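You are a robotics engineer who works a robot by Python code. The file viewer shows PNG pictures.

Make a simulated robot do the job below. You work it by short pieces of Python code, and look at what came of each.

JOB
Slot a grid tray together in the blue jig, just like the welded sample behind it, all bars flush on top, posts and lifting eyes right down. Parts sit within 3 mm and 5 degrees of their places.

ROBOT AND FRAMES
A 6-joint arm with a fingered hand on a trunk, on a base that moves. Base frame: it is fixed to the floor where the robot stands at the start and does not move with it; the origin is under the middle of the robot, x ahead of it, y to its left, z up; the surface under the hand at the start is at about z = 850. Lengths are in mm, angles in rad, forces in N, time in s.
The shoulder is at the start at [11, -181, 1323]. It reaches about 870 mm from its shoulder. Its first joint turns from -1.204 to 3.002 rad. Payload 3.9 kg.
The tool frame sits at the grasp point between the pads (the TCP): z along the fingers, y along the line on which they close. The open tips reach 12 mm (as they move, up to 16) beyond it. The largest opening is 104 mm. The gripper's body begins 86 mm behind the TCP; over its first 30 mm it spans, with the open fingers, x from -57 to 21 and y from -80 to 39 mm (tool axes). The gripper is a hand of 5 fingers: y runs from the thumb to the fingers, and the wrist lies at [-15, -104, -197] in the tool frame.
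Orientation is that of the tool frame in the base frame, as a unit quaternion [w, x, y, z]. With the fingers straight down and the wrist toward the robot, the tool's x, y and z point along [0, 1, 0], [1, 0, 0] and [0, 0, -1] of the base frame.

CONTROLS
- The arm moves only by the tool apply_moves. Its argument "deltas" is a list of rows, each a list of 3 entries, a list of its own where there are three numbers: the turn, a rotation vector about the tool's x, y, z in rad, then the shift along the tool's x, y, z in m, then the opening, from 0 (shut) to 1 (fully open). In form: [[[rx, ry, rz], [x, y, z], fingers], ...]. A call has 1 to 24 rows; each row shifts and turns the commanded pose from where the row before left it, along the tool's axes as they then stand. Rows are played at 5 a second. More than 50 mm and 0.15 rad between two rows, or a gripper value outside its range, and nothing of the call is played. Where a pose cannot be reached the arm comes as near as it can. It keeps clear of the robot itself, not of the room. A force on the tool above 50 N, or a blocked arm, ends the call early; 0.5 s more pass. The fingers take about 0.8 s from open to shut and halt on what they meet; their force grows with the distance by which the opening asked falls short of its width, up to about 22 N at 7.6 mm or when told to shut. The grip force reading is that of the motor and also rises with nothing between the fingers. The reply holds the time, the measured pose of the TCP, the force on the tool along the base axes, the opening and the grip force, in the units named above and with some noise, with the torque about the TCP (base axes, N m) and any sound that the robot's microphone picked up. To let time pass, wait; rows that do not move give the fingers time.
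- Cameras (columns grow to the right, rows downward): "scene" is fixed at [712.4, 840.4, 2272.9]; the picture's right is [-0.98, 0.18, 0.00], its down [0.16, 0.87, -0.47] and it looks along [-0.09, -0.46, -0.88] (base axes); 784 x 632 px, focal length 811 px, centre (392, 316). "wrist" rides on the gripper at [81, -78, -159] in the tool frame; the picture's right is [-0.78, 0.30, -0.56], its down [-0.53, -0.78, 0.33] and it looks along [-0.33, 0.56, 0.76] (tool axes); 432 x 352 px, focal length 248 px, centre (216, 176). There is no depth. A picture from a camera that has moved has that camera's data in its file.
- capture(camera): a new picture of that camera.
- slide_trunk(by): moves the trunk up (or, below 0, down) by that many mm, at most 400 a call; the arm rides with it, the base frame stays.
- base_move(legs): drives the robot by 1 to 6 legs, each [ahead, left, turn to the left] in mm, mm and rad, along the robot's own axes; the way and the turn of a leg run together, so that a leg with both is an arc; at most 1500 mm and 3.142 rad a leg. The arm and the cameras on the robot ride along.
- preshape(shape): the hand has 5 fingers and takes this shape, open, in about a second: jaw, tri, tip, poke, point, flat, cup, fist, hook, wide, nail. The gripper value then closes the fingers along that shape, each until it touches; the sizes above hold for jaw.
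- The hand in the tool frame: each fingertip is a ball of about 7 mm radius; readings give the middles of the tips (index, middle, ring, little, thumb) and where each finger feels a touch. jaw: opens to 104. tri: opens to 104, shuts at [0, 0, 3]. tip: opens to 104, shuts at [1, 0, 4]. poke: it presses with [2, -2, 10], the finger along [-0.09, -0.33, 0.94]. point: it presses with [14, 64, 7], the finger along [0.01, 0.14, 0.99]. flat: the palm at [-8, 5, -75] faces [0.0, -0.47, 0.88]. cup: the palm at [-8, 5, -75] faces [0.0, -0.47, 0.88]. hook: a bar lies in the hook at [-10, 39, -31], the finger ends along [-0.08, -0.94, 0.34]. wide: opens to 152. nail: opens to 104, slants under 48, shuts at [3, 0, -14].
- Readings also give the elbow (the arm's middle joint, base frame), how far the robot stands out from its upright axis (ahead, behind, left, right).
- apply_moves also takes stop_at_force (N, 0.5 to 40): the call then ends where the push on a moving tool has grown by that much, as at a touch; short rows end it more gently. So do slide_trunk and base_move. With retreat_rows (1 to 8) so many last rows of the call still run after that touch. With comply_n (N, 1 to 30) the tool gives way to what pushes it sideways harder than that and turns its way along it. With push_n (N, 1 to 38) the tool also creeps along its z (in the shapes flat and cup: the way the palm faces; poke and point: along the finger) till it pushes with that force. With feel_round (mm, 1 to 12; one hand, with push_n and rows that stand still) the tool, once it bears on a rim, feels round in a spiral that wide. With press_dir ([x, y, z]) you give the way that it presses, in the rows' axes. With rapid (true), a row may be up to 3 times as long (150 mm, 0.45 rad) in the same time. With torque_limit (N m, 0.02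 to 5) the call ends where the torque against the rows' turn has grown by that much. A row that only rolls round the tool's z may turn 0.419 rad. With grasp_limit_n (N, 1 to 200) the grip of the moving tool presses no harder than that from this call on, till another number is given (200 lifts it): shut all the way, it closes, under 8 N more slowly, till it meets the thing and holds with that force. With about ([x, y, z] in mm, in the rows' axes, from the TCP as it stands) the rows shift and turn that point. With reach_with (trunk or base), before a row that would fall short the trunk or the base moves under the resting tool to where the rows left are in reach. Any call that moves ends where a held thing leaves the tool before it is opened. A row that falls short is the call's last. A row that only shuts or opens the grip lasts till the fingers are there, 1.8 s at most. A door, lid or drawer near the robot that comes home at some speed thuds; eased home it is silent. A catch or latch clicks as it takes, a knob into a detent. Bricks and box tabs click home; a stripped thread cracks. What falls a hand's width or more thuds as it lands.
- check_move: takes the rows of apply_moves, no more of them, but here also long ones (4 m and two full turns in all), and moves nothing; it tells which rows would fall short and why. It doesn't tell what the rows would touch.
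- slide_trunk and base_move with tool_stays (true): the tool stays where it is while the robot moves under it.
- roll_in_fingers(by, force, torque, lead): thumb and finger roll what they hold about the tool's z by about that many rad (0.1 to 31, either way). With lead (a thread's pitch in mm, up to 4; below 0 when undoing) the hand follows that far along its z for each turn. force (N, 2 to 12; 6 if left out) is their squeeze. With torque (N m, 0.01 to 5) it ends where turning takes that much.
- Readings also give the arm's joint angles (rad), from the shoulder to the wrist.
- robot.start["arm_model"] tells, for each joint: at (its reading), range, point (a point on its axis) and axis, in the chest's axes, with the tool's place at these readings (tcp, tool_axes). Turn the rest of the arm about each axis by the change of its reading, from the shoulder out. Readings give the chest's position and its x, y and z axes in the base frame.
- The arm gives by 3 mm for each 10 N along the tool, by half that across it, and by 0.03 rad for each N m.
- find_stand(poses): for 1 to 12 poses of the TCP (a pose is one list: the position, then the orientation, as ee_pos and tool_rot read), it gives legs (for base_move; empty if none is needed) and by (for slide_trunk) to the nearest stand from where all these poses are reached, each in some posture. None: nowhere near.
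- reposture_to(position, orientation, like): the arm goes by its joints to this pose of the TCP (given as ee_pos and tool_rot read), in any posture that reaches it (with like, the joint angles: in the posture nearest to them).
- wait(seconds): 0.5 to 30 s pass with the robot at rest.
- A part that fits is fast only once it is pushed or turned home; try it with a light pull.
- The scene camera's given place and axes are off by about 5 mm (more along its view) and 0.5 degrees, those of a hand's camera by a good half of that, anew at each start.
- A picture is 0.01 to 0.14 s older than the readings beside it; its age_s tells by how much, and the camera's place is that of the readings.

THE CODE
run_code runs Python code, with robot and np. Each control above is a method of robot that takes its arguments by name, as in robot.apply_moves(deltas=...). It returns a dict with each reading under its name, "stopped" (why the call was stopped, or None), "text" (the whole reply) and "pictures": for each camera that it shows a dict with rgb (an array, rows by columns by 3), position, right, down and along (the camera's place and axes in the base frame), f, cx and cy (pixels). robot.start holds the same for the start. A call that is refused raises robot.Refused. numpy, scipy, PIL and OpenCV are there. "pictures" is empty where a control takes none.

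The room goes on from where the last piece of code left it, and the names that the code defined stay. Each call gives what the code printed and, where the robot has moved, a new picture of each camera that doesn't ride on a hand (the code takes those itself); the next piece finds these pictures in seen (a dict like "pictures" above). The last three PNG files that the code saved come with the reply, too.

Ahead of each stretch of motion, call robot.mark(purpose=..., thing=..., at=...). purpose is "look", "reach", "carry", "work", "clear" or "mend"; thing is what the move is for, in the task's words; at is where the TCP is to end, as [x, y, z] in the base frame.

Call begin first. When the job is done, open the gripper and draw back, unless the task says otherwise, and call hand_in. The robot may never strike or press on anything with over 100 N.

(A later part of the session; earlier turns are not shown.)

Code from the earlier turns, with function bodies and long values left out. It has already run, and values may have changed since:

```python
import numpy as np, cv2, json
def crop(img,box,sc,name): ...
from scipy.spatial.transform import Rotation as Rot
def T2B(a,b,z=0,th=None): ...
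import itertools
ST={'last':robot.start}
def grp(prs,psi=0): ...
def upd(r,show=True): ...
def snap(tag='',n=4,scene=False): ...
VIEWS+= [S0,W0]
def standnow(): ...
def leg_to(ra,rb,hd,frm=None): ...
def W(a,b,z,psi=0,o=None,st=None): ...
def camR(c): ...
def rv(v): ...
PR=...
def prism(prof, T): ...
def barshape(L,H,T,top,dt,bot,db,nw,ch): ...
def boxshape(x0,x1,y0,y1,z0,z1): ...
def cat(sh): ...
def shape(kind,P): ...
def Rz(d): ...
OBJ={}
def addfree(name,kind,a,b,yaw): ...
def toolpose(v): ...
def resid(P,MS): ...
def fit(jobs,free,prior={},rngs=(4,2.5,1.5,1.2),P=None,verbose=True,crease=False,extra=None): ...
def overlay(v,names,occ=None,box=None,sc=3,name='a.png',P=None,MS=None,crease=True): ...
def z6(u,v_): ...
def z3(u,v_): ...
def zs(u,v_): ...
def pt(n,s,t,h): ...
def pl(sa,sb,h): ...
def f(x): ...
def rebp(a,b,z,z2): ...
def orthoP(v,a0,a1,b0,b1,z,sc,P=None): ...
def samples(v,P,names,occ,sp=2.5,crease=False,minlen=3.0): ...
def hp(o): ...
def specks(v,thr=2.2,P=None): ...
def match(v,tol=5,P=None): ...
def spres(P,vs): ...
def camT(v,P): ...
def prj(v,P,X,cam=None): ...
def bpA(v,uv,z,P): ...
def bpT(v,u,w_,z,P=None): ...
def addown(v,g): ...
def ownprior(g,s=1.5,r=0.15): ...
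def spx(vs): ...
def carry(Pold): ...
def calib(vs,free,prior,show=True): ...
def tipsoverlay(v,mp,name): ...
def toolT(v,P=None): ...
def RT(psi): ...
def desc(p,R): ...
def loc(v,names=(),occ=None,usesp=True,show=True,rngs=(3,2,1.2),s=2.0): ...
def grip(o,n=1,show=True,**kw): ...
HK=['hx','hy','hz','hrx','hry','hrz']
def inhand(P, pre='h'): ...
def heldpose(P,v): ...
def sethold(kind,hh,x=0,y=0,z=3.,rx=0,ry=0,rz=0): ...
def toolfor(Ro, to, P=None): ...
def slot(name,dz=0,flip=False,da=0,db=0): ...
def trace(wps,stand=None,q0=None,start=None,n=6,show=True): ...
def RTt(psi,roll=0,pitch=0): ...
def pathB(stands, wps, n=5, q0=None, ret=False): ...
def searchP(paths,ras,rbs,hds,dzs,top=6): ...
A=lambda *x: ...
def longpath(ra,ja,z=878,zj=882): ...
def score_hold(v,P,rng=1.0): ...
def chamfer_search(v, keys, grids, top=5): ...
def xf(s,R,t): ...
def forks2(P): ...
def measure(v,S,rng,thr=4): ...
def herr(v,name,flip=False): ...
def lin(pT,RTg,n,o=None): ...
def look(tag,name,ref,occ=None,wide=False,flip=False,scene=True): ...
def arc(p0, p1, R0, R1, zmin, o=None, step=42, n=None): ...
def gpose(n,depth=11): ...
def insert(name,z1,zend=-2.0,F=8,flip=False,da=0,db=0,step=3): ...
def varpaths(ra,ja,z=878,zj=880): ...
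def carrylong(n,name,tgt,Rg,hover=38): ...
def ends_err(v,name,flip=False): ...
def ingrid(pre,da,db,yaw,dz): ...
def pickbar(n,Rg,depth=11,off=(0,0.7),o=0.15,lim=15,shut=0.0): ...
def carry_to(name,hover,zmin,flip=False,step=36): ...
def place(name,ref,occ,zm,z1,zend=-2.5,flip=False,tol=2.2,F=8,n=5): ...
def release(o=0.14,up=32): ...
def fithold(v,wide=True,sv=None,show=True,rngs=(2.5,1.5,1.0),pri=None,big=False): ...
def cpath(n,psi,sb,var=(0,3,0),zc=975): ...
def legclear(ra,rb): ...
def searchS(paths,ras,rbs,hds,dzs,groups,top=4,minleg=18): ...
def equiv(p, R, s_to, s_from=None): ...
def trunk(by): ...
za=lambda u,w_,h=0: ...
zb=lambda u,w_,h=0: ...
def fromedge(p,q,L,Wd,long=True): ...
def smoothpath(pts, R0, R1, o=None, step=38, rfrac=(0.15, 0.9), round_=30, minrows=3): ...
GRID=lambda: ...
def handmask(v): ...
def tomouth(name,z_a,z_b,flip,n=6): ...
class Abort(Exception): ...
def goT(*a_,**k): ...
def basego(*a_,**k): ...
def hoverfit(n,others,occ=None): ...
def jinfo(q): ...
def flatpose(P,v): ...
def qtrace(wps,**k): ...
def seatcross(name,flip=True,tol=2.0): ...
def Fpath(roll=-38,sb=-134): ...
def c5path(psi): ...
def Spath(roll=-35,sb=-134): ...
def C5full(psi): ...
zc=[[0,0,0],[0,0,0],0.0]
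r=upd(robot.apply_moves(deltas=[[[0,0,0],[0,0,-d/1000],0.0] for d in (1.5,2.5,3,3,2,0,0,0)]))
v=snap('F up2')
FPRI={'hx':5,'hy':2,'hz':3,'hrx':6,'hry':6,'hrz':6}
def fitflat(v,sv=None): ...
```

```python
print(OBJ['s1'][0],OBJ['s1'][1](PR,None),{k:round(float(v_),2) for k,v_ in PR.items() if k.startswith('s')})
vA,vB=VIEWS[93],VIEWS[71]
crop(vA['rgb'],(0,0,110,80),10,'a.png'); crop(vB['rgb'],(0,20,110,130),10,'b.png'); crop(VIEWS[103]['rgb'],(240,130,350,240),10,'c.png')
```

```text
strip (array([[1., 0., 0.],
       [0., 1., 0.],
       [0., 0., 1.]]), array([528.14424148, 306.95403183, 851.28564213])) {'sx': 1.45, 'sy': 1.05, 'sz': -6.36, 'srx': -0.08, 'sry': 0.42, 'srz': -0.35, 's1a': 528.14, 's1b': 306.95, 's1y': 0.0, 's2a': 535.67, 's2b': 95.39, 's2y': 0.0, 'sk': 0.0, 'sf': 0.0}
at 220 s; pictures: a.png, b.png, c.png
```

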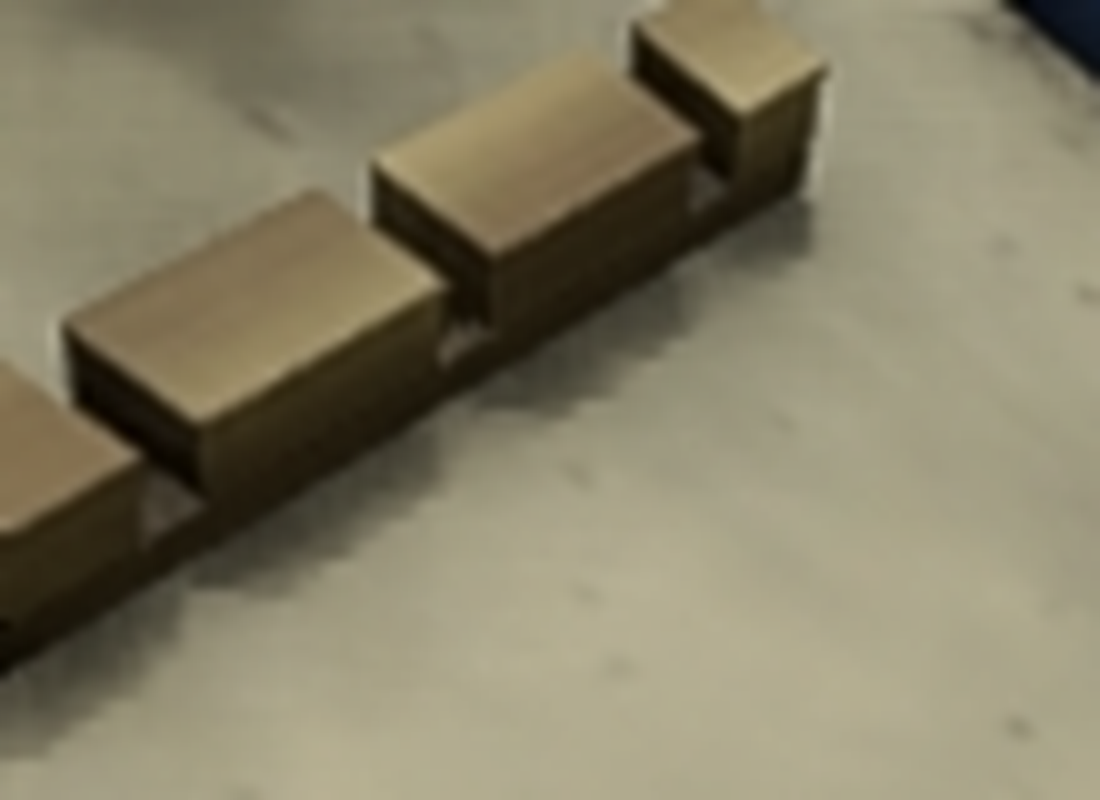

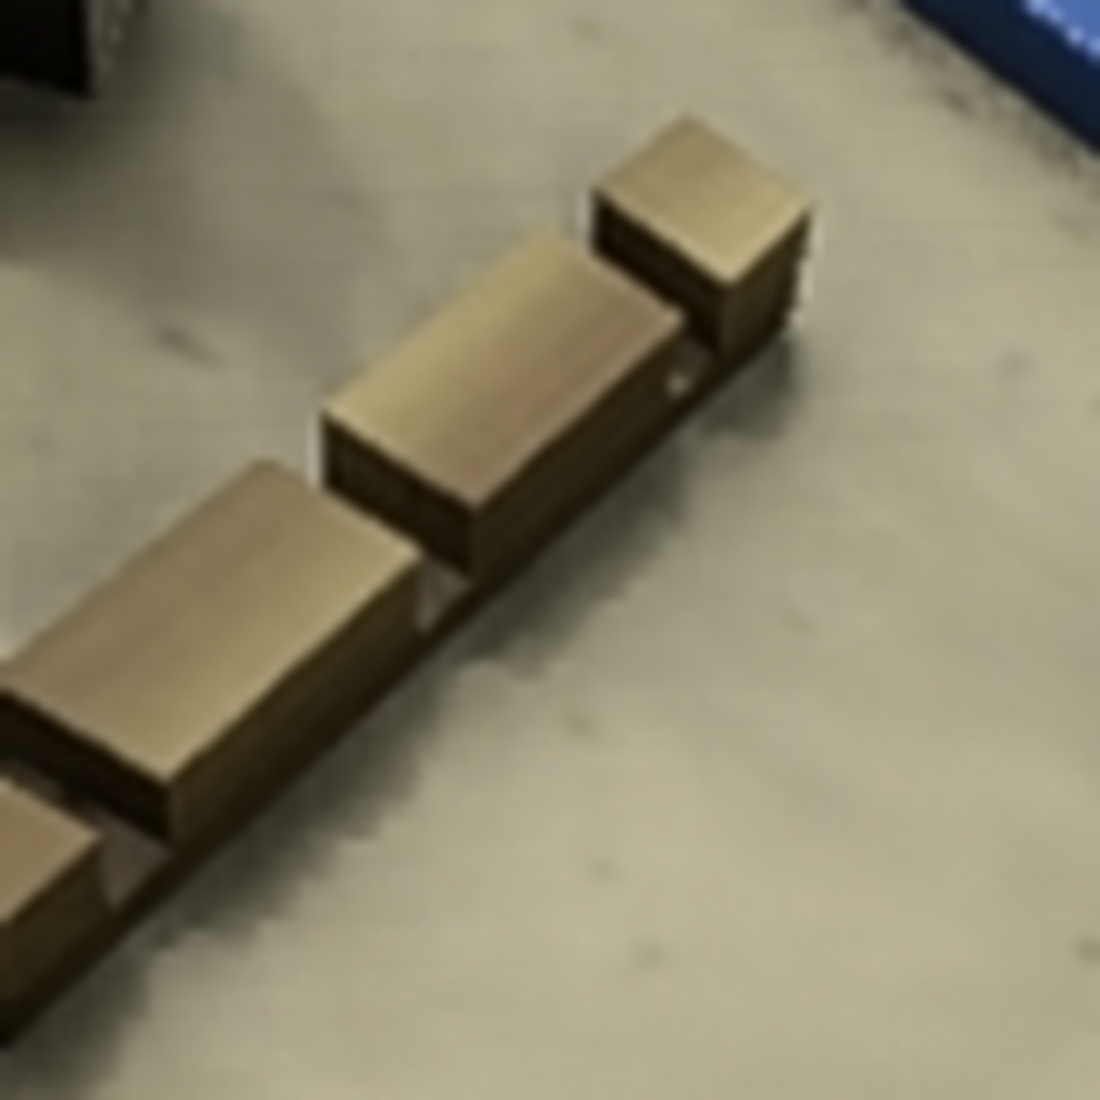

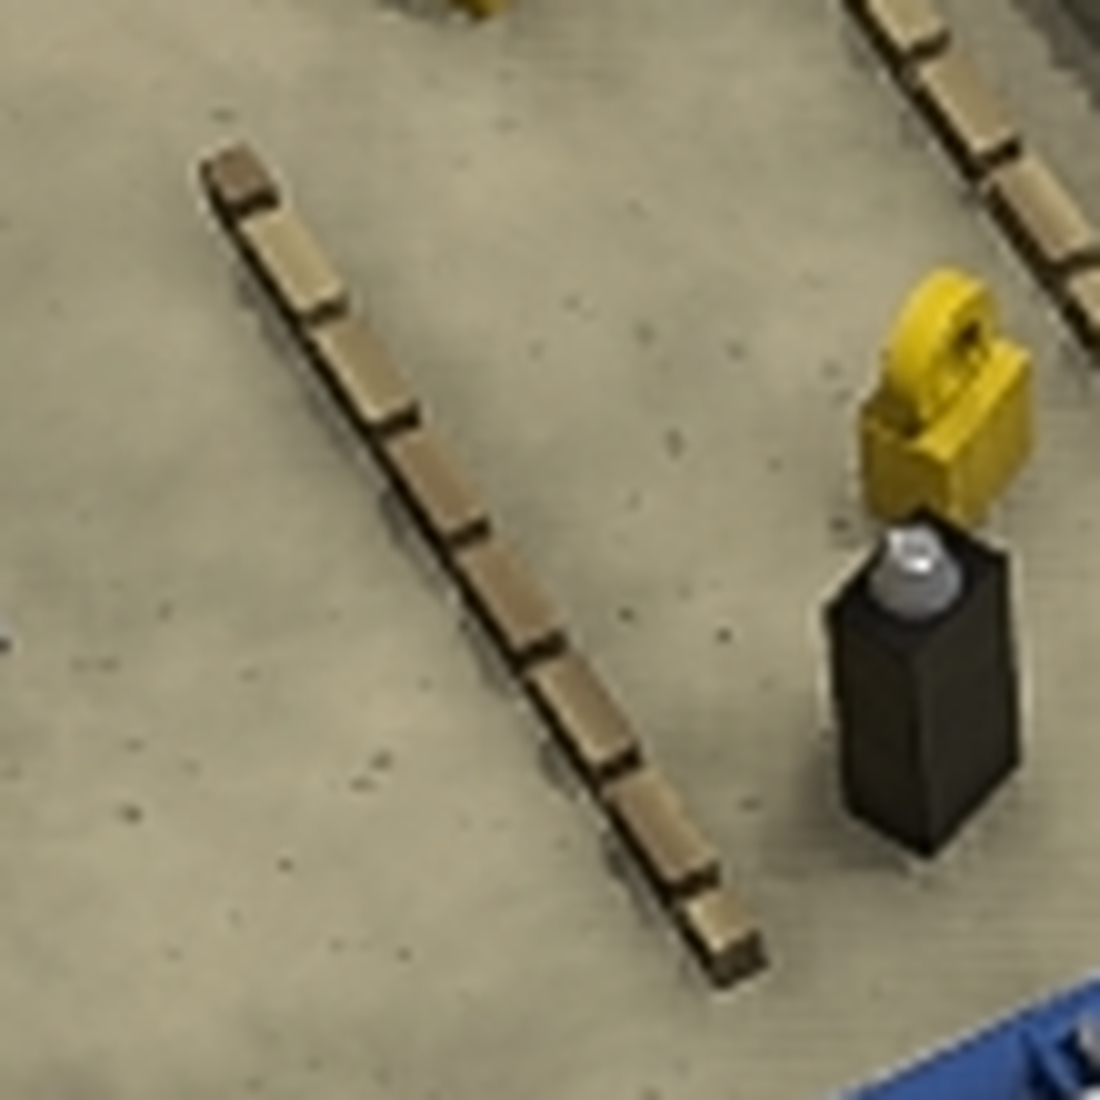

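```python
zt=PR['zt']
def px(u,w_,box,sc=10): return box[0]+u/sc-0.5,box[1]+w_/sc-0.5
for v_,box,bot,top in ((vA,(0,0),[(0,675),(400,420),(800,190)],[(145,458),(205,425),(445,288),(497,255),(702,140),(742,112),(826,68)]),(vB,(0,20),[(0,1045),(400,672),(785,325)],[(100,838),(170,780),(420,552),(476,507),(683,318),(727,282),(810,208)])):
    B=np.array([bpT(v_,*px(*q_,box),zt) for q_ in bot]); print('bottom',B.round(1).tolist())
    for h in (14,16,18): print(h,np.array([bpT(v_,*px(*q_,box),zt+h) for q_ in top])[:,:2].round(1).tolist())
```

```text
bottom [[600.8, -466.7, 851.3], [599.8, -419.7, 851.3], [600.6, -362.1, 851.3]]
14 [[600.3, -449.6], [600.4, -443.3], [600.3, -415.0], [600.0, -408.0], [600.1, -379.5], [599.7, -372.8], [600.0, -359.9]]
16 [[601.5, -451.0], [601.5, -444.7], [601.5, -416.7], [601.2, -409.7], [601.3, -381.4], [600.9, -374.8], [601.1, -362.0]]
18 [[602.6, -452.3], [602.7, -446.1], [602.6, -418.3], [602.4, -411.4], [602.5, -383.4], [602.1, -376.9], [602.3, -364.2]]
bottom [[600.6, -462.3, 851.3], [600.1, -416.9, 851.3], [600.2, -361.4, 851.3]]
14 [[600.5, -450.5], [600.6, -443.7], [600.2, -415.0], [600.4, -408.4], [599.9, -379.6], [600.0, -373.3], [599.9, -360.2]]
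16 [[601.3, -451.5], [601.4, -444.7], [601.0, -416.3], [601.2, -409.8], [600.7, -381.3], [600.8, -375.0], [600.7, -362.1]]
18 [[602.1, -452.5], [602.2, -445.8], [601.7, -417.7], [601.9, -411.2], [601.5, -383.0], [601.6, -376.8], [601.5, -364.0]]
at 220 s; pictures: none, as the robot has not moved
```

```python
p,R=ST['est']; pe=p+A(-183,0,0.5)
wps=smoothpath([p,pe],R,R,o=0.0,step=17)
w,Q=qtrace(wps); print(Q.round(2))
Rt_=RTt(88,0,6); print(desc(pe,Rt_))
w,q=trace([(pe+A(0,0,30),Rt_),(pe+A(10,0,8),Rt_),(A(640,-500,920),Rt_),(A(660,-400,965),RT(90)),(A(560,-200,945),RTt(90,-15)),(A(520,-134,895),RTt(90,-35))],q0=Q[-1],start=(pe,R),n=2)
```

```text
margin -2.64 q1max 1.85 maxstep 0.62 rows 15 end q [-0.83  1.74  0.    1.6   2.81 -0.32 -1.65]
[[-0.07  1.28  0.    1.13  1.94 -0.97 -1.1 ]
 [-0.15  1.31  0.    1.18  2.01 -0.92 -1.1 ]
 [-0.27  1.39  0.    1.24  2.12 -0.83 -1.11]
 [-0.46  1.52  0.    1.3   2.37 -0.69 -1.2 ]
 [-0.79  1.75  0.    1.25  2.99 -0.61 -1.57]
 [-0.8   1.76  0.    1.28  3.01 -0.59 -1.58]
 [-0.86  1.81  0.    1.3   3.16 -0.54 -1.69]
 [-0.85  1.81  0.    1.34  3.16 -0.51 -1.69]
 [-0.85  1.8   0.    1.39  3.16 -0.47 -1.7 ]
 [-0.86  1.8   0.    1.43  3.16 -0.44 -1.7 ]
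 [-0.86  1.8   0.    1.47  3.16 -0.4  -1.7 ]
 [-0.88  1.81  0.    1.5   3.16 -0.38 -1.78]
 [-0.96  1.85  0.    1.48  3.16 -0.4  -1.91]
 [-0.81  1.71  0.    1.6   2.81 -0.32 -1.55]
 [-0.83  1.74  0.    1.6   2.81 -0.32 -1.65]]
p=[ 616.07 -514.5   860.5 ] psi=88.00 tilt(x,y up)=[-5.99  0.  ]
[ 616. -515.  876.] [-0.87  1.82  0.    1.59  3.16 -0.26 -1.81] err 93.1 mg -0.3 col 317 elbow [ 565. -709. 1277.]
[ 616. -515.  891.] [-0.85  1.81  0.    1.67  3.02 -0.15 -1.59] err 113.1 mg -0.15 col 322 elbow [ 570. -681. 1293.]
[ 621. -515.  880.] [-0.88  1.84  0.    1.59  3.16 -0.21 -1.91] err 100.4 mg -0.3 col 318 elbow [ 567. -701. 1282.]
[ 626. -515.  869.] [-0.9   1.83  0.    1.57  3.16 -0.22 -1.96] err 102.4 mg -0.3 col 317 elbow [ 566. -702. 1279.]
[ 633. -507.  894.] [-0.8   1.81  0.    1.67  2.81 -0.16 -1.38] err 92.6 mg 0.05 col 324 elbow [ 569. -681. 1299.]
[ 640. -500.  920.] [-0.69  1.85  0.    1.66  2.81 -0.21 -1.34] err 115.2 mg 0.05 col 332 elbow [ 568. -670. 1318.]
[ 650. -450.  942.] [-0.6   1.78  0.    2.02  1.54 -0.3  -0.06] err 111.3 mg 0.49 col 287 elbow [ 545. -757. 1211.]
[ 660. -400.  965.] [-0.5   1.86  0.    1.88  1.78 -0.37 -0.18] err 39.5 mg 0.63 col 297 elbow [ 551. -748. 1232.]
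[ 610. -300.  955.] [-0.75  2.34  0.    1.93  1.87 -0.08  0.12] err 1.2 mg 0.22 col 357 elbow [ 537. -566. 1404.]
[ 560. -200.  945.] [-0.96  2.72  0.    1.79  1.3   0.06  1.01] err 17.7 mg -0.16 col 340 elbow [ 482. -443. 1403.]
[ 540. -167.  920.] [-1.05  2.87  0.    1.75  1.59  0.03  0.92] err 54.7 mg -0.3 col 326 elbow [ 457. -403. 1384.]
[ 520. -134.  895.] [-1.13  2.87  0.    1.71  1.62 -0.04  1.06] err 162.6 mg -0.3 col 312 elbow [ 458. -392. 1360.]
at 220 s; pictures: none, as the robot has not moved
```

```python
ramp=[(A(799,-514.5,860),RT(88.5)),(A(616,-514.5,860),RT(88.5)),(A(616,-514.5,885),RT(88.5)),(A(632,-514.5,868),RTt(88,0,6))]
rest=[(A(632,-514.5,868),RTt(88,0,6)),(A(650,-500,920),RTt(88,0,3)),(A(660,-400,965),RT(90)),(A(560,-200,945),RTt(90,-15)),(A(520,-134,895),RTt(90,-35)),(A(520,-134,930),RT(90)),(A(520,-154,880),RTt(90,4))]
st,M=searchP([ramp,rest],[-100,-50,0,40,80],[-760,-700,-640,-590,-540,-480],[0.5,0.7,0.9,1.0,1.1,1.2,1.3,1.45],[-140,-100,-62,0],top=10)
print('rest only'); o=np.argsort(-M[:,1])[:10]
for i in o: print(st[i],M[i].round(2))
```

```text
[80.0, -480.0, 0.7, -100.0] [ 0.22 -0.01]
[80.0, -480.0, 0.7, -62.0] [ 0.2  -0.06]
[80.0, -540.0, 1.0, 0.0] [-0.6 -0.7]
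[80.0, -480.0, 0.7, 0.0] [-0.72 -0.21]
[80.0, -540.0, 0.7, -140.0] [ 0.1  -0.74]
[80.0, -480.0, 0.5, -62.0] [-0.75 -0.73]
[80.0, -540.0, 0.7, -100.0] [ 0.22 -0.75]
[40.0, -480.0, 0.7, -100.0] [-0.8  -0.06]
[80.0, -590.0, 0.9, -100.0] [-0.17 -0.81]
[80.0, -540.0, 0.7, -62.0] [ 0.11 -0.84]
t 3.5
rest only
(80, -480, 0.7, -100) [ 0.22 -0.01]
(40, -480, 0.7, -140) [-12.52  -0.03]
(80, -480, 0.7, -62) [ 0.2  -0.06]
(40, -480, 0.7, -100) [-0.8  -0.06]
(40, -480, 0.9, 0) [-11.51  -0.09]
(80, -480, 0.7, 0) [-0.72 -0.21]
(80, -480, 0.5, -140) [-14.72  -0.53]
(-50, -480, 0.9, -100) [-10.31  -0.67]
(0, -480, 0.7, -140) [-1.13 -0.67]
(80, -540, 1.0, 0) [-0.6 -0.7]
at 220 s; pictures: none, as the robot has not moved
```

```python
st=list(itertools.product([55,75,95],[-510,-480,-450,-420,-390],[0.5,0.6,0.7,0.8,0.9],[-110,-85,-62,-30]))
M1=pathB(st,ramp); M2=pathB(st,rest); m=np.minimum(M1.min(1),M2.min(1)); o=np.argsort(-m)[:10]
for i in o: print(st[i],M1[i].round(2),M2[i].round(2))
m=np.minimum(M1.min(1),M2[:,:5].min(1)); o=np.argsort(-m)[:10]; print()
for i in o: print(st[i],M1[i].round(2),M2[i].round(2))
```

```text
(75, -480, 0.7, -110) [0.4  0.34 0.19 0.31] [ 0.31  0.48  0.24 -0.01 -0.    0.01  0.02]
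(75, -510, 0.8, -62) [0.39 0.47 0.08 0.34] [ 0.34  0.29  0.44  0.13  0.06  0.1  -0.01]
(75, -480, 0.7, -85) [0.26 0.42 0.43 0.56] [ 0.56  0.6   0.3   0.04  0.    0.02 -0.02]
(95, -510, 0.7, -85) [0.5  0.34 0.48 0.49] [ 0.49  0.51  0.24  0.06 -0.04 -0.04 -0.02]
(95, -510, 0.7, -110) [0.43 0.27 0.44 0.45] [ 0.45  0.47  0.16  0.01 -0.04 -0.04  0.02]
(75, -480, 0.7, -62) [-0.03  0.49  0.59  0.6 ] [ 0.6   0.63  0.34  0.1   0.01  0.03 -0.04]
(95, -480, 0.7, -85) [0.49 0.43 0.15 0.34] [ 0.34  0.4   0.29  0.01 -0.04 -0.03 -0.08]
(75, -480, 0.6, -110) [-0.09  0.22  0.29  0.23] [ 0.23  0.26  0.14  0.02 -0.08 -0.08  0.01]
(55, -510, 0.8, -85) [-0.04  0.41  0.06  0.27] [ 0.27  0.35  0.38  0.11 -0.09  0.14  0.07]
(95, -480, 0.6, -62) [0.24 0.36 0.43 0.36] [ 0.36  0.41  0.21  0.02 -0.1  -0.11 -0.09]

(95, -510, 0.8, -30) [0.5  0.57 0.37 0.54] [ 0.54  0.4   0.5   0.1   0.06  0.05 -0.11]
(75, -510, 0.8, -62) [0.39 0.47 0.08 0.34] [ 0.34  0.29  0.44  0.13  0.06  0.1  -0.01]
(75, -480, 0.7, -85) [0.26 0.42 0.43 0.56] [ 0.56  0.6   0.3   0.04  0.    0.02 -0.02]
(75, -480, 0.8, -30) [ 0.06  0.49 -0.    0.34] [ 0.34  0.09  0.57  0.14  0.1   0.03 -0.11]
(95, -450, 0.7, -30) [0.28 0.62 0.4  0.59] [ 0.59  0.46  0.47  0.05 -0.01 -0.07 -0.22]
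(75, -480, 0.7, -110) [0.4  0.34 0.19 0.31] [ 0.31  0.48  0.24 -0.01 -0.    0.01  0.02]
(95, -480, 0.7, -30) [0.31 0.59 0.57 0.59] [ 0.59  0.6   0.4   0.07 -0.02 -0.01 -0.15]
(75, -480, 0.7, -62) [-0.03  0.49  0.59  0.6 ] [ 0.6   0.63  0.34  0.1   0.01  0.03 -0.04]
(95, -480, 0.7, -62) [0.48 0.49 0.44 0.52] [ 0.52  0.55  0.34  0.07 -0.03 -0.02 -0.11]
(95, -480, 0.7, -85) [0.49 0.43 0.15 0.34] [ 0.34  0.4   0.29  0.01 -0.04 -0.03 -0.08]
at 220 s; pictures: none, as the robot has not moved
```

```python
s0=standnow(); leg=leg_to(s0[0]-160,s0[1],s0[2],frm=s0); print(leg)
robot.mark(purpose='mend',thing='fallen cross bar',at=T2B(616,-514.5,860).tolist())
r=upd(robot.base_move(legs=[leg],stop_at_force=6)); print(r['fingertips'],standnow())
v=snap('F drawn'); loc(v,[],None,s=6)
fitflat(v,snap('s',scene=True,n=3))
overlay(v,['h'],['h'],None,3,'w.png')
```

```text
[-70.40395346845139, 143.67770646837363, 0.0]
t 223.5 T [ 640.4 -519.4  859.7] psi 88.49 tilt [0.05 1.17] F [-0.3, -0.6, -2.0] M [0.01, -0.01, 0.04] w 24.2 g 10.4 stop None
   > touch: [[-0.7, 15.5, -8.3], -, -, -, [0.0, -14.5, -6.9]]
   > stops so far: 1, the hardest at 52 N
[[2.7, 20.1, -13.0], [-9.0, -1.9, -58.3], [-25.2, -5.0, -64.4], [-36.9, -5.7, -71.4], [3.8, -20.2, -14.6]] (np.float64(-86.55397537436262), np.float64(-560.6368337407865), np.float64(1.1181701373571171), -62.700000000000045)
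loc v104 specks 35 own [ 0.94  3.2   0.16  0.05 -0.    0.01] p=[ 640.47 -515.89  860.04] psi=88.52 tilt(x,y up)=[0.19 1.35]
held 182.2 {'hx': -5.69, 'hy': -1.29, 'hz': -7.09, 'hrx': -89.88, 'hry': 4.7, 'hrz': 5.98}
 centre [ 646.14 -517.49  867.07] long axis [-0.992  0.037  0.122] up axis [-0.04  -0.999 -0.023]
at 223 s; pictures: scene, w.png
```

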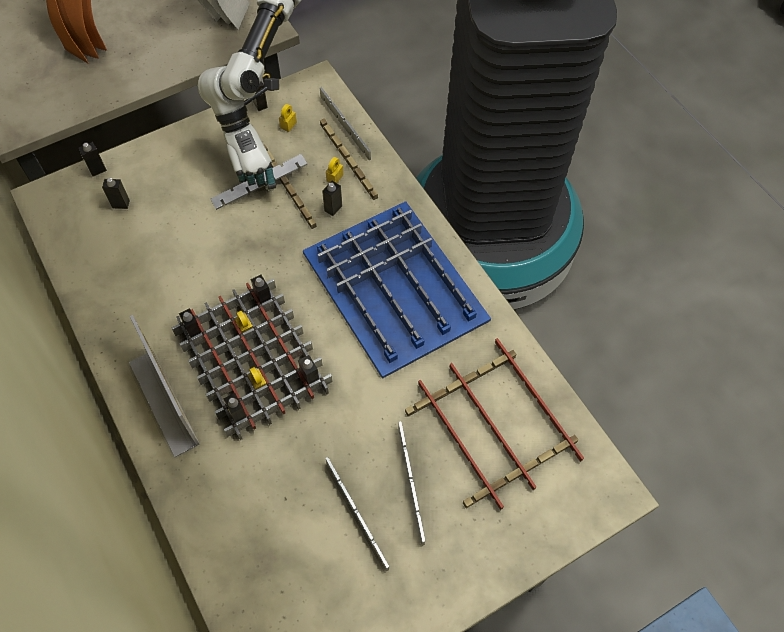

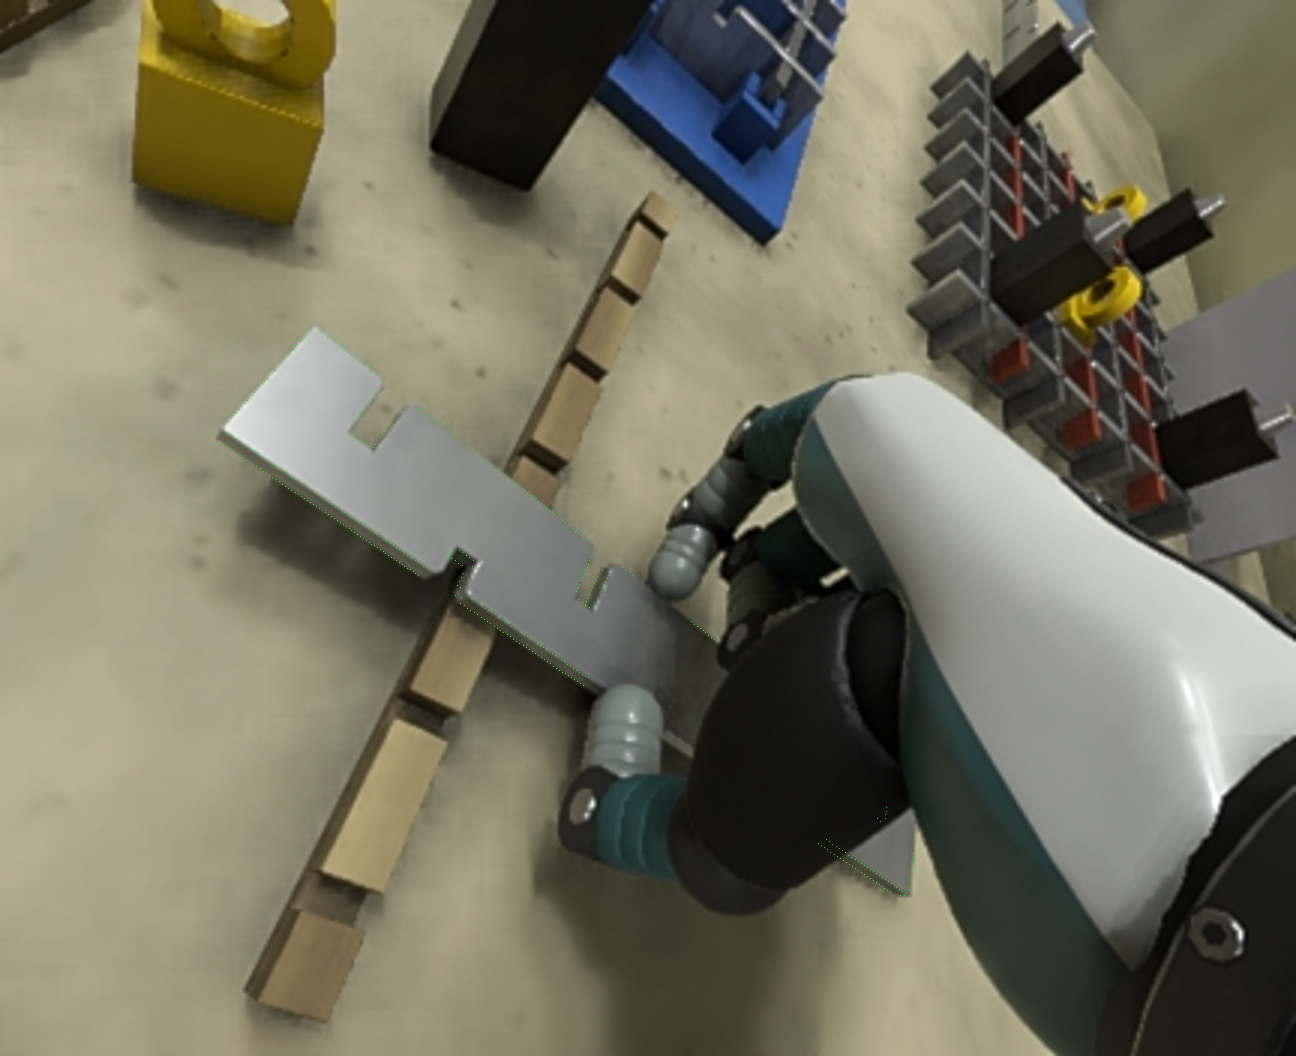

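```python
p,R=ST['est']; pe=p+A(-22,0,0)
wps=[(p+(pe-p)*f_,R,0.0,20) for f_ in (0.12,0.35,0.65,0.88,1.0)]+[(pe+A(0,0,-2.0),R,0.0,2),(pe+A(0,0,-2.0),R,0.0,2)]
w,Q=qtrace(wps+[(pe+A(8,0,36),RTt(88,0,-5))])
if w>0.2:
    r=goT(wps); print(r['fingertips'])
    r=upd(robot.apply_moves(deltas=[[[0,0,0],[0,0,0],0.385]])); ST['open']=0.385; print(r['fingertips'])
    v=snap('F ramp'); loc(v,[],None,s=3)
    fitflat(v,snap('s',scene=True,n=3))
    overlay(v,['h'],['h'],None,3,'w.png')
```

```text
margin 0.7 q1max 1.41 maxstep 0.2 rows 8 end q [-0.15  1.4   0.    1.18  2.08 -1.01 -1.02]
t 224.9 T [ 618.7 -518.   860.7] psi 88.49 tilt [0.05 1.17] F [0.2, 0.9, 0.9] M [-0.02, -0.02, 0.01] w 24.6 g 10.3 stop None
   > touch: [[-0.9, 16.6, -7.7], -, -, -, [-1.4, -13.4, -8.1]]
   > joints allow a turn about the tool's z of: [0.0, -0.698]
   > stops so far: 1, the hardest at 52 N
[[2.7, 20.1, -13.0], [-9.0, -1.9, -58.3], [-25.2, -5.0, -64.4], [-36.9, -5.7, -71.4], [1.9, -19.7, -14.9]]
t 227.1 T [ 618.4 -517.8  860.5] psi 88.49 tilt [0.05 1.17] F [0.2, 0.1, 0.1] M [0.04, -0.01, 0.02] w 40.3 g 0.2 stop None
   > mean force: [0.25, -0.02, -0.28]
   > joints allow a turn about the tool's z of: [0.0, -0.698]
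   > stops so far: 1, the hardest at 52 N
[[1.9, 27.0, -12.9], [-8.9, -4.1, -47.9], [-25.2, -6.3, -56.3], [-35.9, -8.4, -64.0], [1.1, -28.2, -15.0]]
loc v106 specks 25 own [ 0.18  2.87  1.73 -0.02 -0.05  0.03] p=[ 617.22 -515.34  860.08] psi=88.47 tilt(x,y up)=[0.09 1.24]
held 180.0 {'hx': -6.88, 'hy': -0.9, 'hz': -7.46, 'hrx': -89.88, 'hry': 6.78, 'hrz': 4.0}
 centre [ 624.09 -516.59  867.51] long axis [-0.993 -0.007  0.12 ] up axis [ 0.004 -1.    -0.024]
at 227 s; pictures: scene, w.png
```

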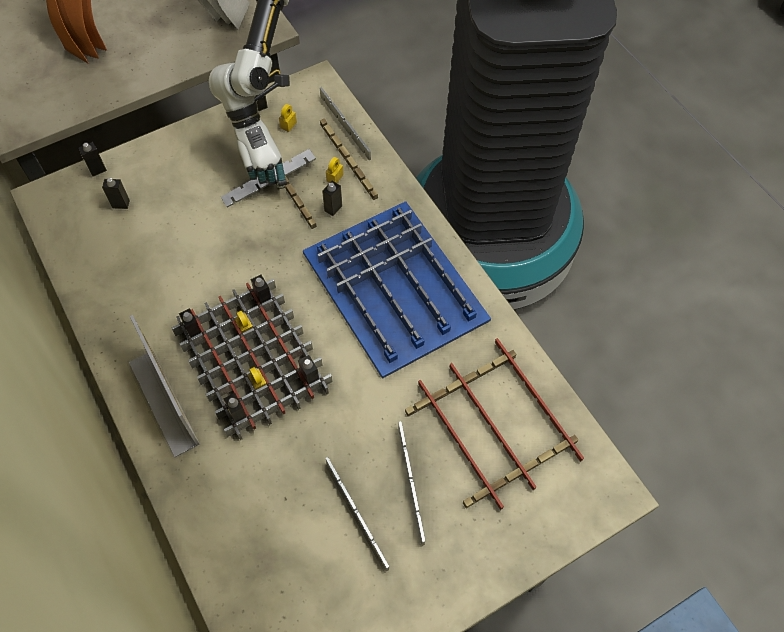

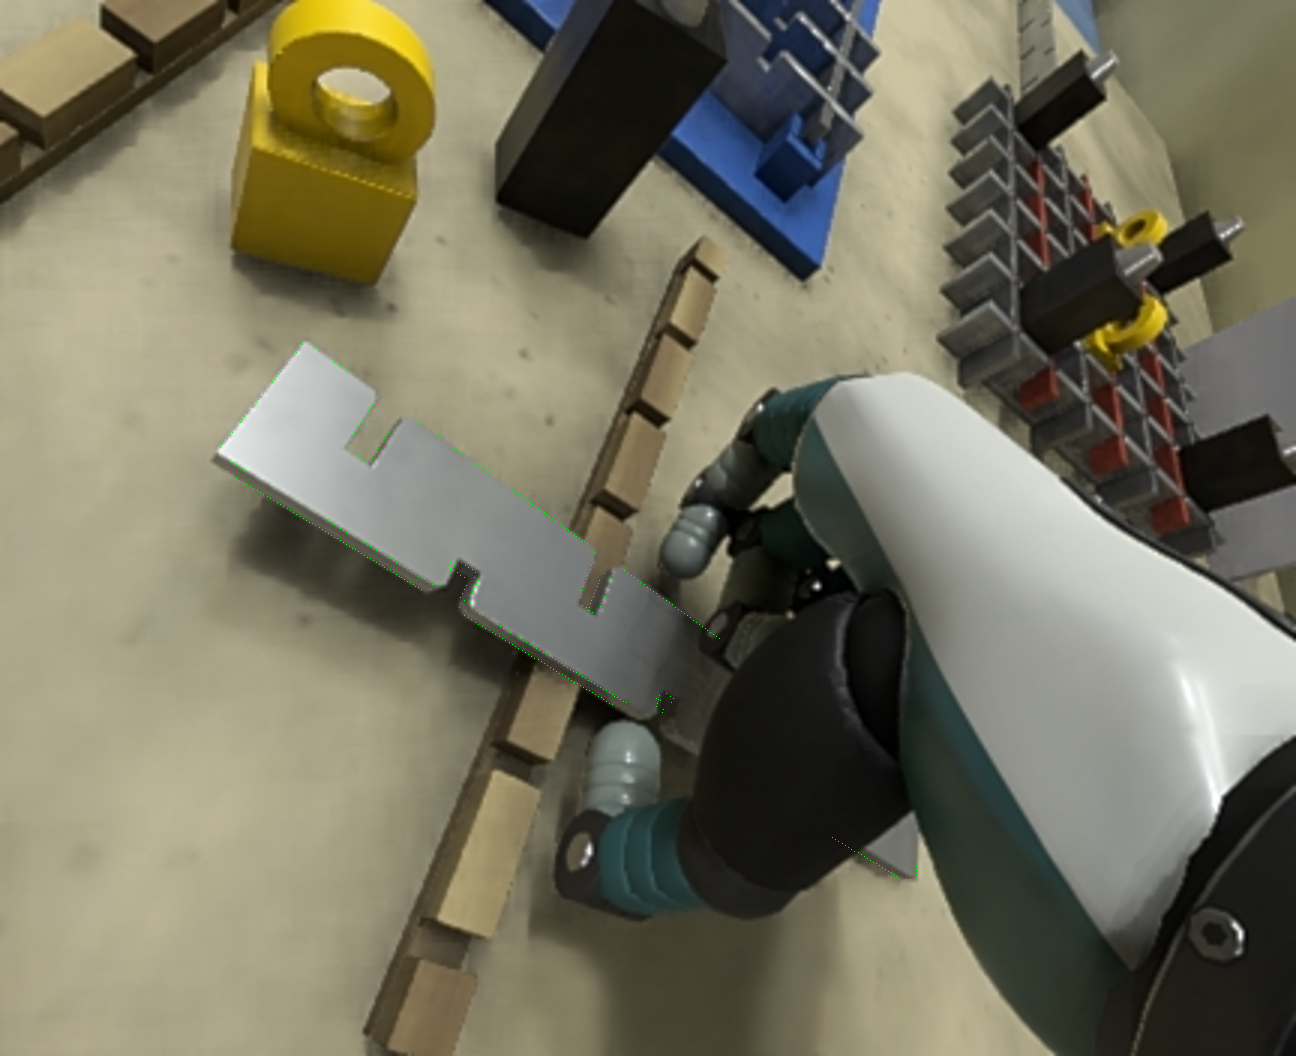

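```python
RF,tF=heldpose(PR,v); cF=tF+RF@A(0,0,14.5); FR=(RF.copy(),tF.copy())
# tool axes to suit the ramp: x along the bar, y toward its bottom edge
Rg=np.column_stack([RF[:,0],-RF[:,2],np.cross(RF[:,0],-RF[:,2])]); print(desc(cF,Rg))
p,R=ST['est']; ph=cF+Rg@A(-7.5,0,-30)
robot.mark(purpose='mend',thing='fallen cross bar',at=T2B(*cF).tolist())
wps=[(p+A(0,0,4),R,0.385,10),(p+A(2,0,13),R,0.385,12)]+[(p+A(2,0,13)+(ph-p-A(2,0,13))*f_,R@rv(f_*Rot.from_matrix(R.T@Rg).as_rotvec()),0.385,20) for f_ in (0.45,0.82,1.0)]
w,Q=qtrace(wps)
r=goT(wps)
r=upd(robot.preshape(shape='tri')); ST['open']=1.0
r=grip(0.385); print(r['fingertips'])
v=snap('F ramp hover'); loc(v,[],None,s=3)
OBJ['FR']=('cross',lambda P,v_: (rv(np.radians([P['FRrx'],P['FRry'],P['FRrz']]))@FR[0],cF+A(P['FRa'],P['FRb'],P['FRz'])-rv(np.radians([P['FRrx'],P['FRry'],P['FRrz']]))@FR[0]@A(0,0,14.5)))
FK=['FRa','FRb','FRz','FRrx','FRry','FRrz']; PR.update({k:0. for k in FK})
sv=snap('s',scene=True,n=3)
fit([(v,['FR'],['FR'])],FK,dict(FRa=1,FRb=1,FRz=0.7,FRrx=1,FRry=0.3,FRrz=1),rngs=(2.5,1.5,1),crease=True)
overlay(v,['FR'],['FR'],None,3,'w.png')
```

```text
p=[ 624.09 -516.59  867.51] psi=90.24 tilt(x,y up)=[6.9  1.35]
margin 0.57 q1max 1.5 maxstep 0.21 rows 5 end q [ 0.09  1.27  0.    1.04  1.92 -1.22 -1.07]
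t 228.6 T [ 636.3 -519.4  894.8] psi 90.16 tilt [7.04 1.59] F [0.3, 0.5, -0.2] M [0.02, -0.01, -0.02] w 41.2 g 0.0 stop None
   > joints allow a turn about the tool's z of: [0.349, -0.175]
   > stops so far: 1, the hardest at 52 N
t 229.4 T [ 636.6 -519.4  895. ] psi 90.16 tilt [7.04 1.59] F [-0.1, 0.8, 0.1] M [0.0, 0.02, 0.01] w 99.2 g 0.1 stop None
   > stops so far: 1, the hardest at 52 N
t 231.2 T [ 636.6 -519.5  895. ] psi 90.16 tilt [7.04 1.59] F [0.6, -0.2, -0.3] M [0.0, -0.01, 0.02] w 39.5 g 0.0 stop None
   > mean force: [-0.14, 0.02, 0.11]
   > joints allow a turn about the tool's z of: [0.349, -0.175]
   > stops so far: 1, the hardest at 52 N
[[8.4, 27.3, 3.7], [-9.0, 27.4, 4.8], [-24.7, -6.8, -54.3], [-36.4, -7.9, -61.5], [0.2, -26.7, 2.7]]
loc v108 specks 34 own [ 1.18  2.09 -0.32 -0.01 -0.06 -0.05] p=[ 636.2  -516.68  893.88] psi=90.18 tilt(x,y up)=[7.   1.59]
n 234 mad 0.111 FRa=0.32±0.13 FRb=0.12±0.16 FRz=0.01±0.29 FRrx=0.11±0.57 FRry=0.07±0.21 FRrz=0.04±0.14
at 231 s; pictures: scene, w.png
```

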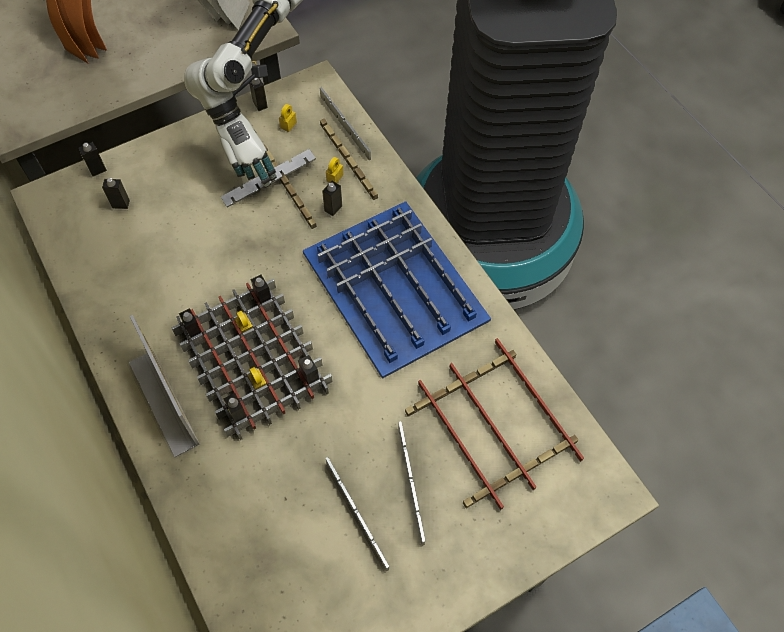

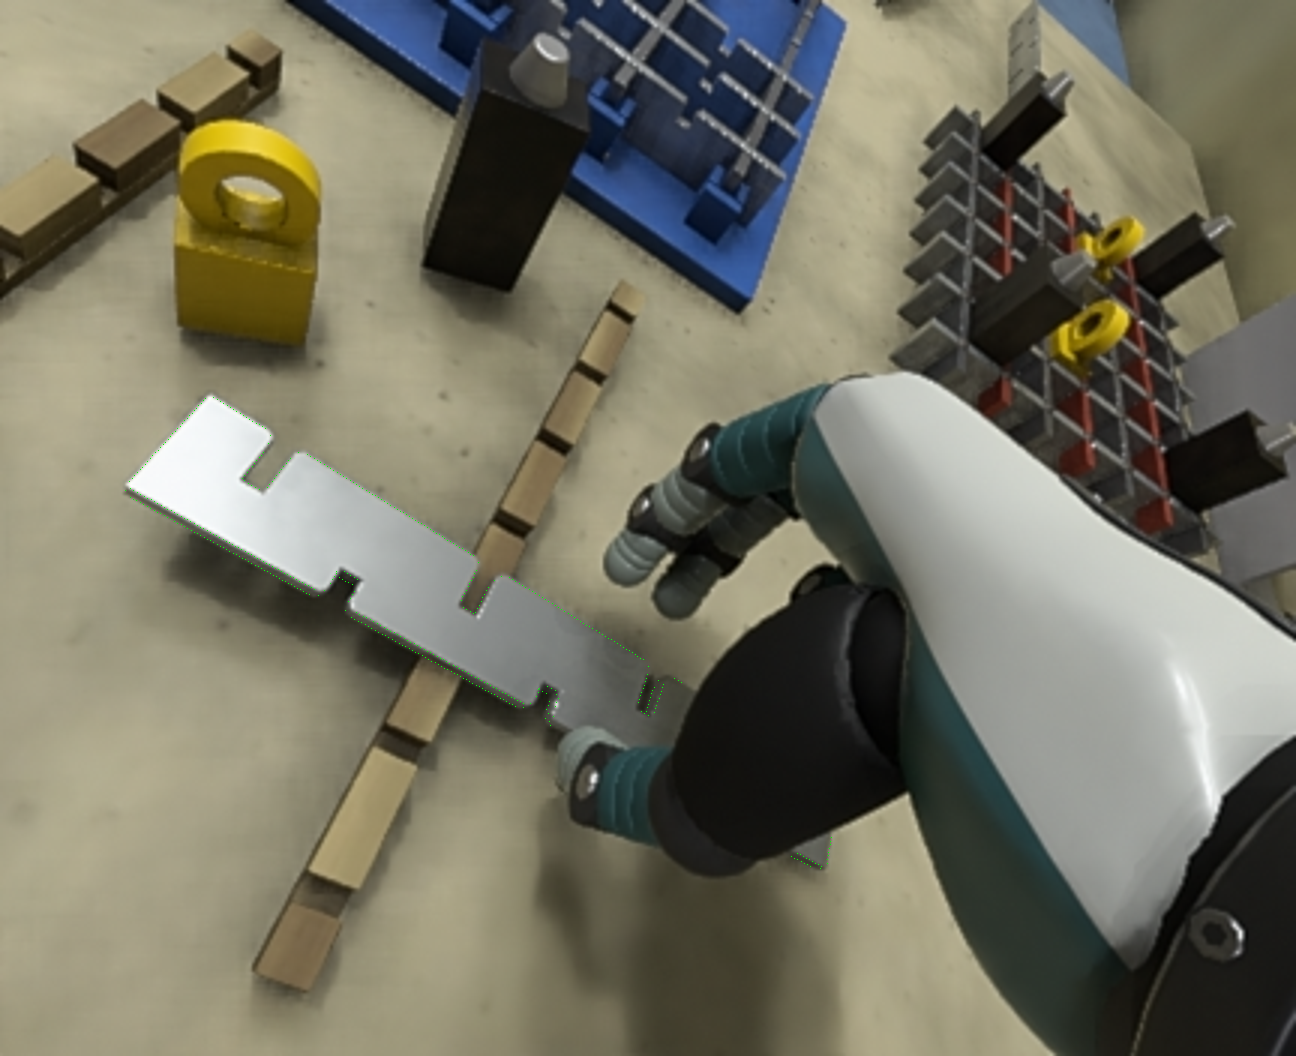

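```python
RF,tF=OBJ['FR'][1](PR,None); c2=tF+RF@A(0,0,14.5); c2[2]=867.2
Rg=RTt(90.25,0.7,-6.9); print(desc(c2,Rg))
pg=c2-Rg@A(7.6,-0.5,3.0)
r=goT([(pg-Rg@A(0,0,10),Rg,0.385,8),(pg,Rg,0.385,4)],stop_at_force=4)
v=snap('F regrip'); loc(v,['FR'],['FR'],s=3)
p,R=ST['est']; print('bar centre in tool',(R.T@(c2-p)).round(2))
```

```text
p=[ 624.41 -516.46  867.2 ] psi=90.21 tilt(x,y up)=[6.88 0.7 ]
t 232.9 T [ 633.7 -520.   870.4] psi 90.13 tilt [6.92 0.28] F [-0.6, -0.1, -0.4] M [-0.03, -0.01, -0.02] w 39.7 g 0.0 stop None
   > joints allow a turn about the tool's z of: [0.349, -0.175]
   > stops so far: 1, the hardest at 52 N
loc v110 specks 31 own [-0.05  3.48 -1.   -0.02 -0.05 -0.06] p=[ 632.28 -516.93  869.54] psi=90.23 tilt(x,y up)=[6.92 0.29]
bar centre in tool [7.53 0.49 3.27]
at 233 s; pictures: scene
```

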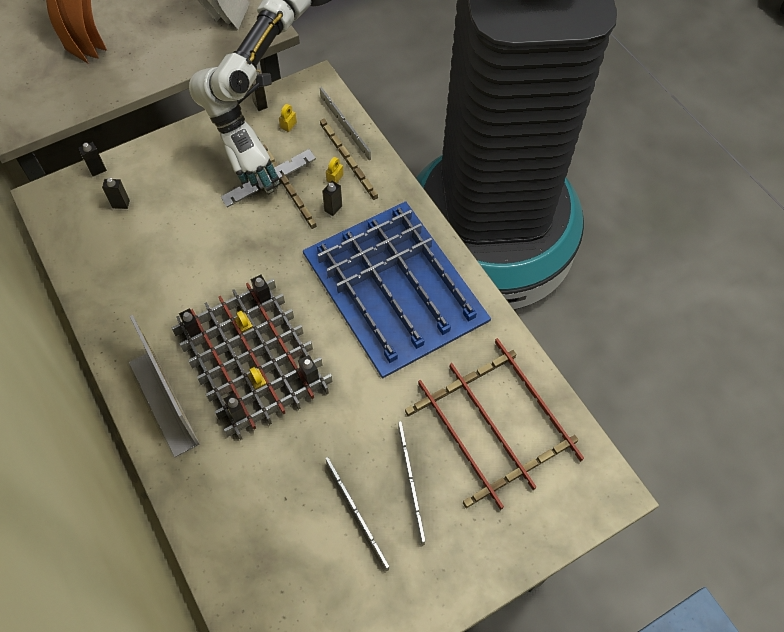

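```python
r=grip(0.0,grasp_limit_n=15); print(r['fingertips'])
sethold('cross',14.5,x=7.5,y=-0.5,z=3.3,rx=-90)
p,R=ST['est']
r=goT([(p+A(0,0,d),R,0.0,20) for d in (2,5,10,16,22,25,25,25)],stop_at_force=8); print(r['fingertips'])
v=snap('F held'); loc(v,[],None,s=3)
fitflat(v,snap('s',scene=True,n=3))
overlay(v,['h'],['h'],None,3,'w.png')
```

```text
t 234.4 T [ 633.4 -520.4  870. ] psi 90.25 tilt [6.92 0.29] F [1.0, 0.1, 0.6] M [-0.01, 0.0, -0.02] w 27.4 g 15.3 stop None
   > mean force: [-0.05, 0.36, -0.08]
   > touch: [[8.3, 16.2, 4.3], [-9.0, 15.2, 3.0], -, -, [0.0, -14.1, 3.0]]
   > joints allow a turn about the tool's z of: [0.349, -0.175]
   > stops so far: 1, the hardest at 52 N
[[8.7, 19.9, 3.4], [-9.0, 20.3, 2.4], [-25.1, -6.3, -60.4], [-36.0, -7.8, -66.3], [-0.6, -20.5, 2.6]]
t 236.2 T [ 632.2 -520.8  896.4] psi 90.25 tilt [6.92 0.29] F [-0.3, -0.9, -2.3] M [0.03, -0.02, -0.02] w 16.6 g 15.1 stop None
   > mean force: [-0.04, -0.04, -2.05]
   > touch: [[9.4, 12.6, 10.8], [-9.2, 12.8, 3.7], -, -, [-6.5, -17.0, 11.1]]
   > joints allow a turn about the tool's z of: [0.175, -0.349]
   > stops so far: 1, the hardest at 52 N
[[9.0, 11.9, 3.9], [-8.5, 17.2, 3.9], [-26.5, -5.6, -65.4], [-36.4, -5.2, -71.2], [-0.7, -15.6, 3.6]]
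loc v111 specks 37 own [ 0.57  2.86  0.32 -0.03 -0.11  0.05] p=[ 631.74 -517.2   895.37] psi=90.25 tilt(x,y up)=[6.83 0.23]
held 16.2 {'hx': 8.66, 'hy': 0.12, 'hz': 2.0, 'hrx': -95.34, 'hry': 0.93, 'hrz': 3.35}
 centre [ 622.9  -517.12  894.42] long axis [-0.986  0.019  0.167] up axis [-0.035 -0.995 -0.093]
at 236 s; pictures: scene, w.png
```

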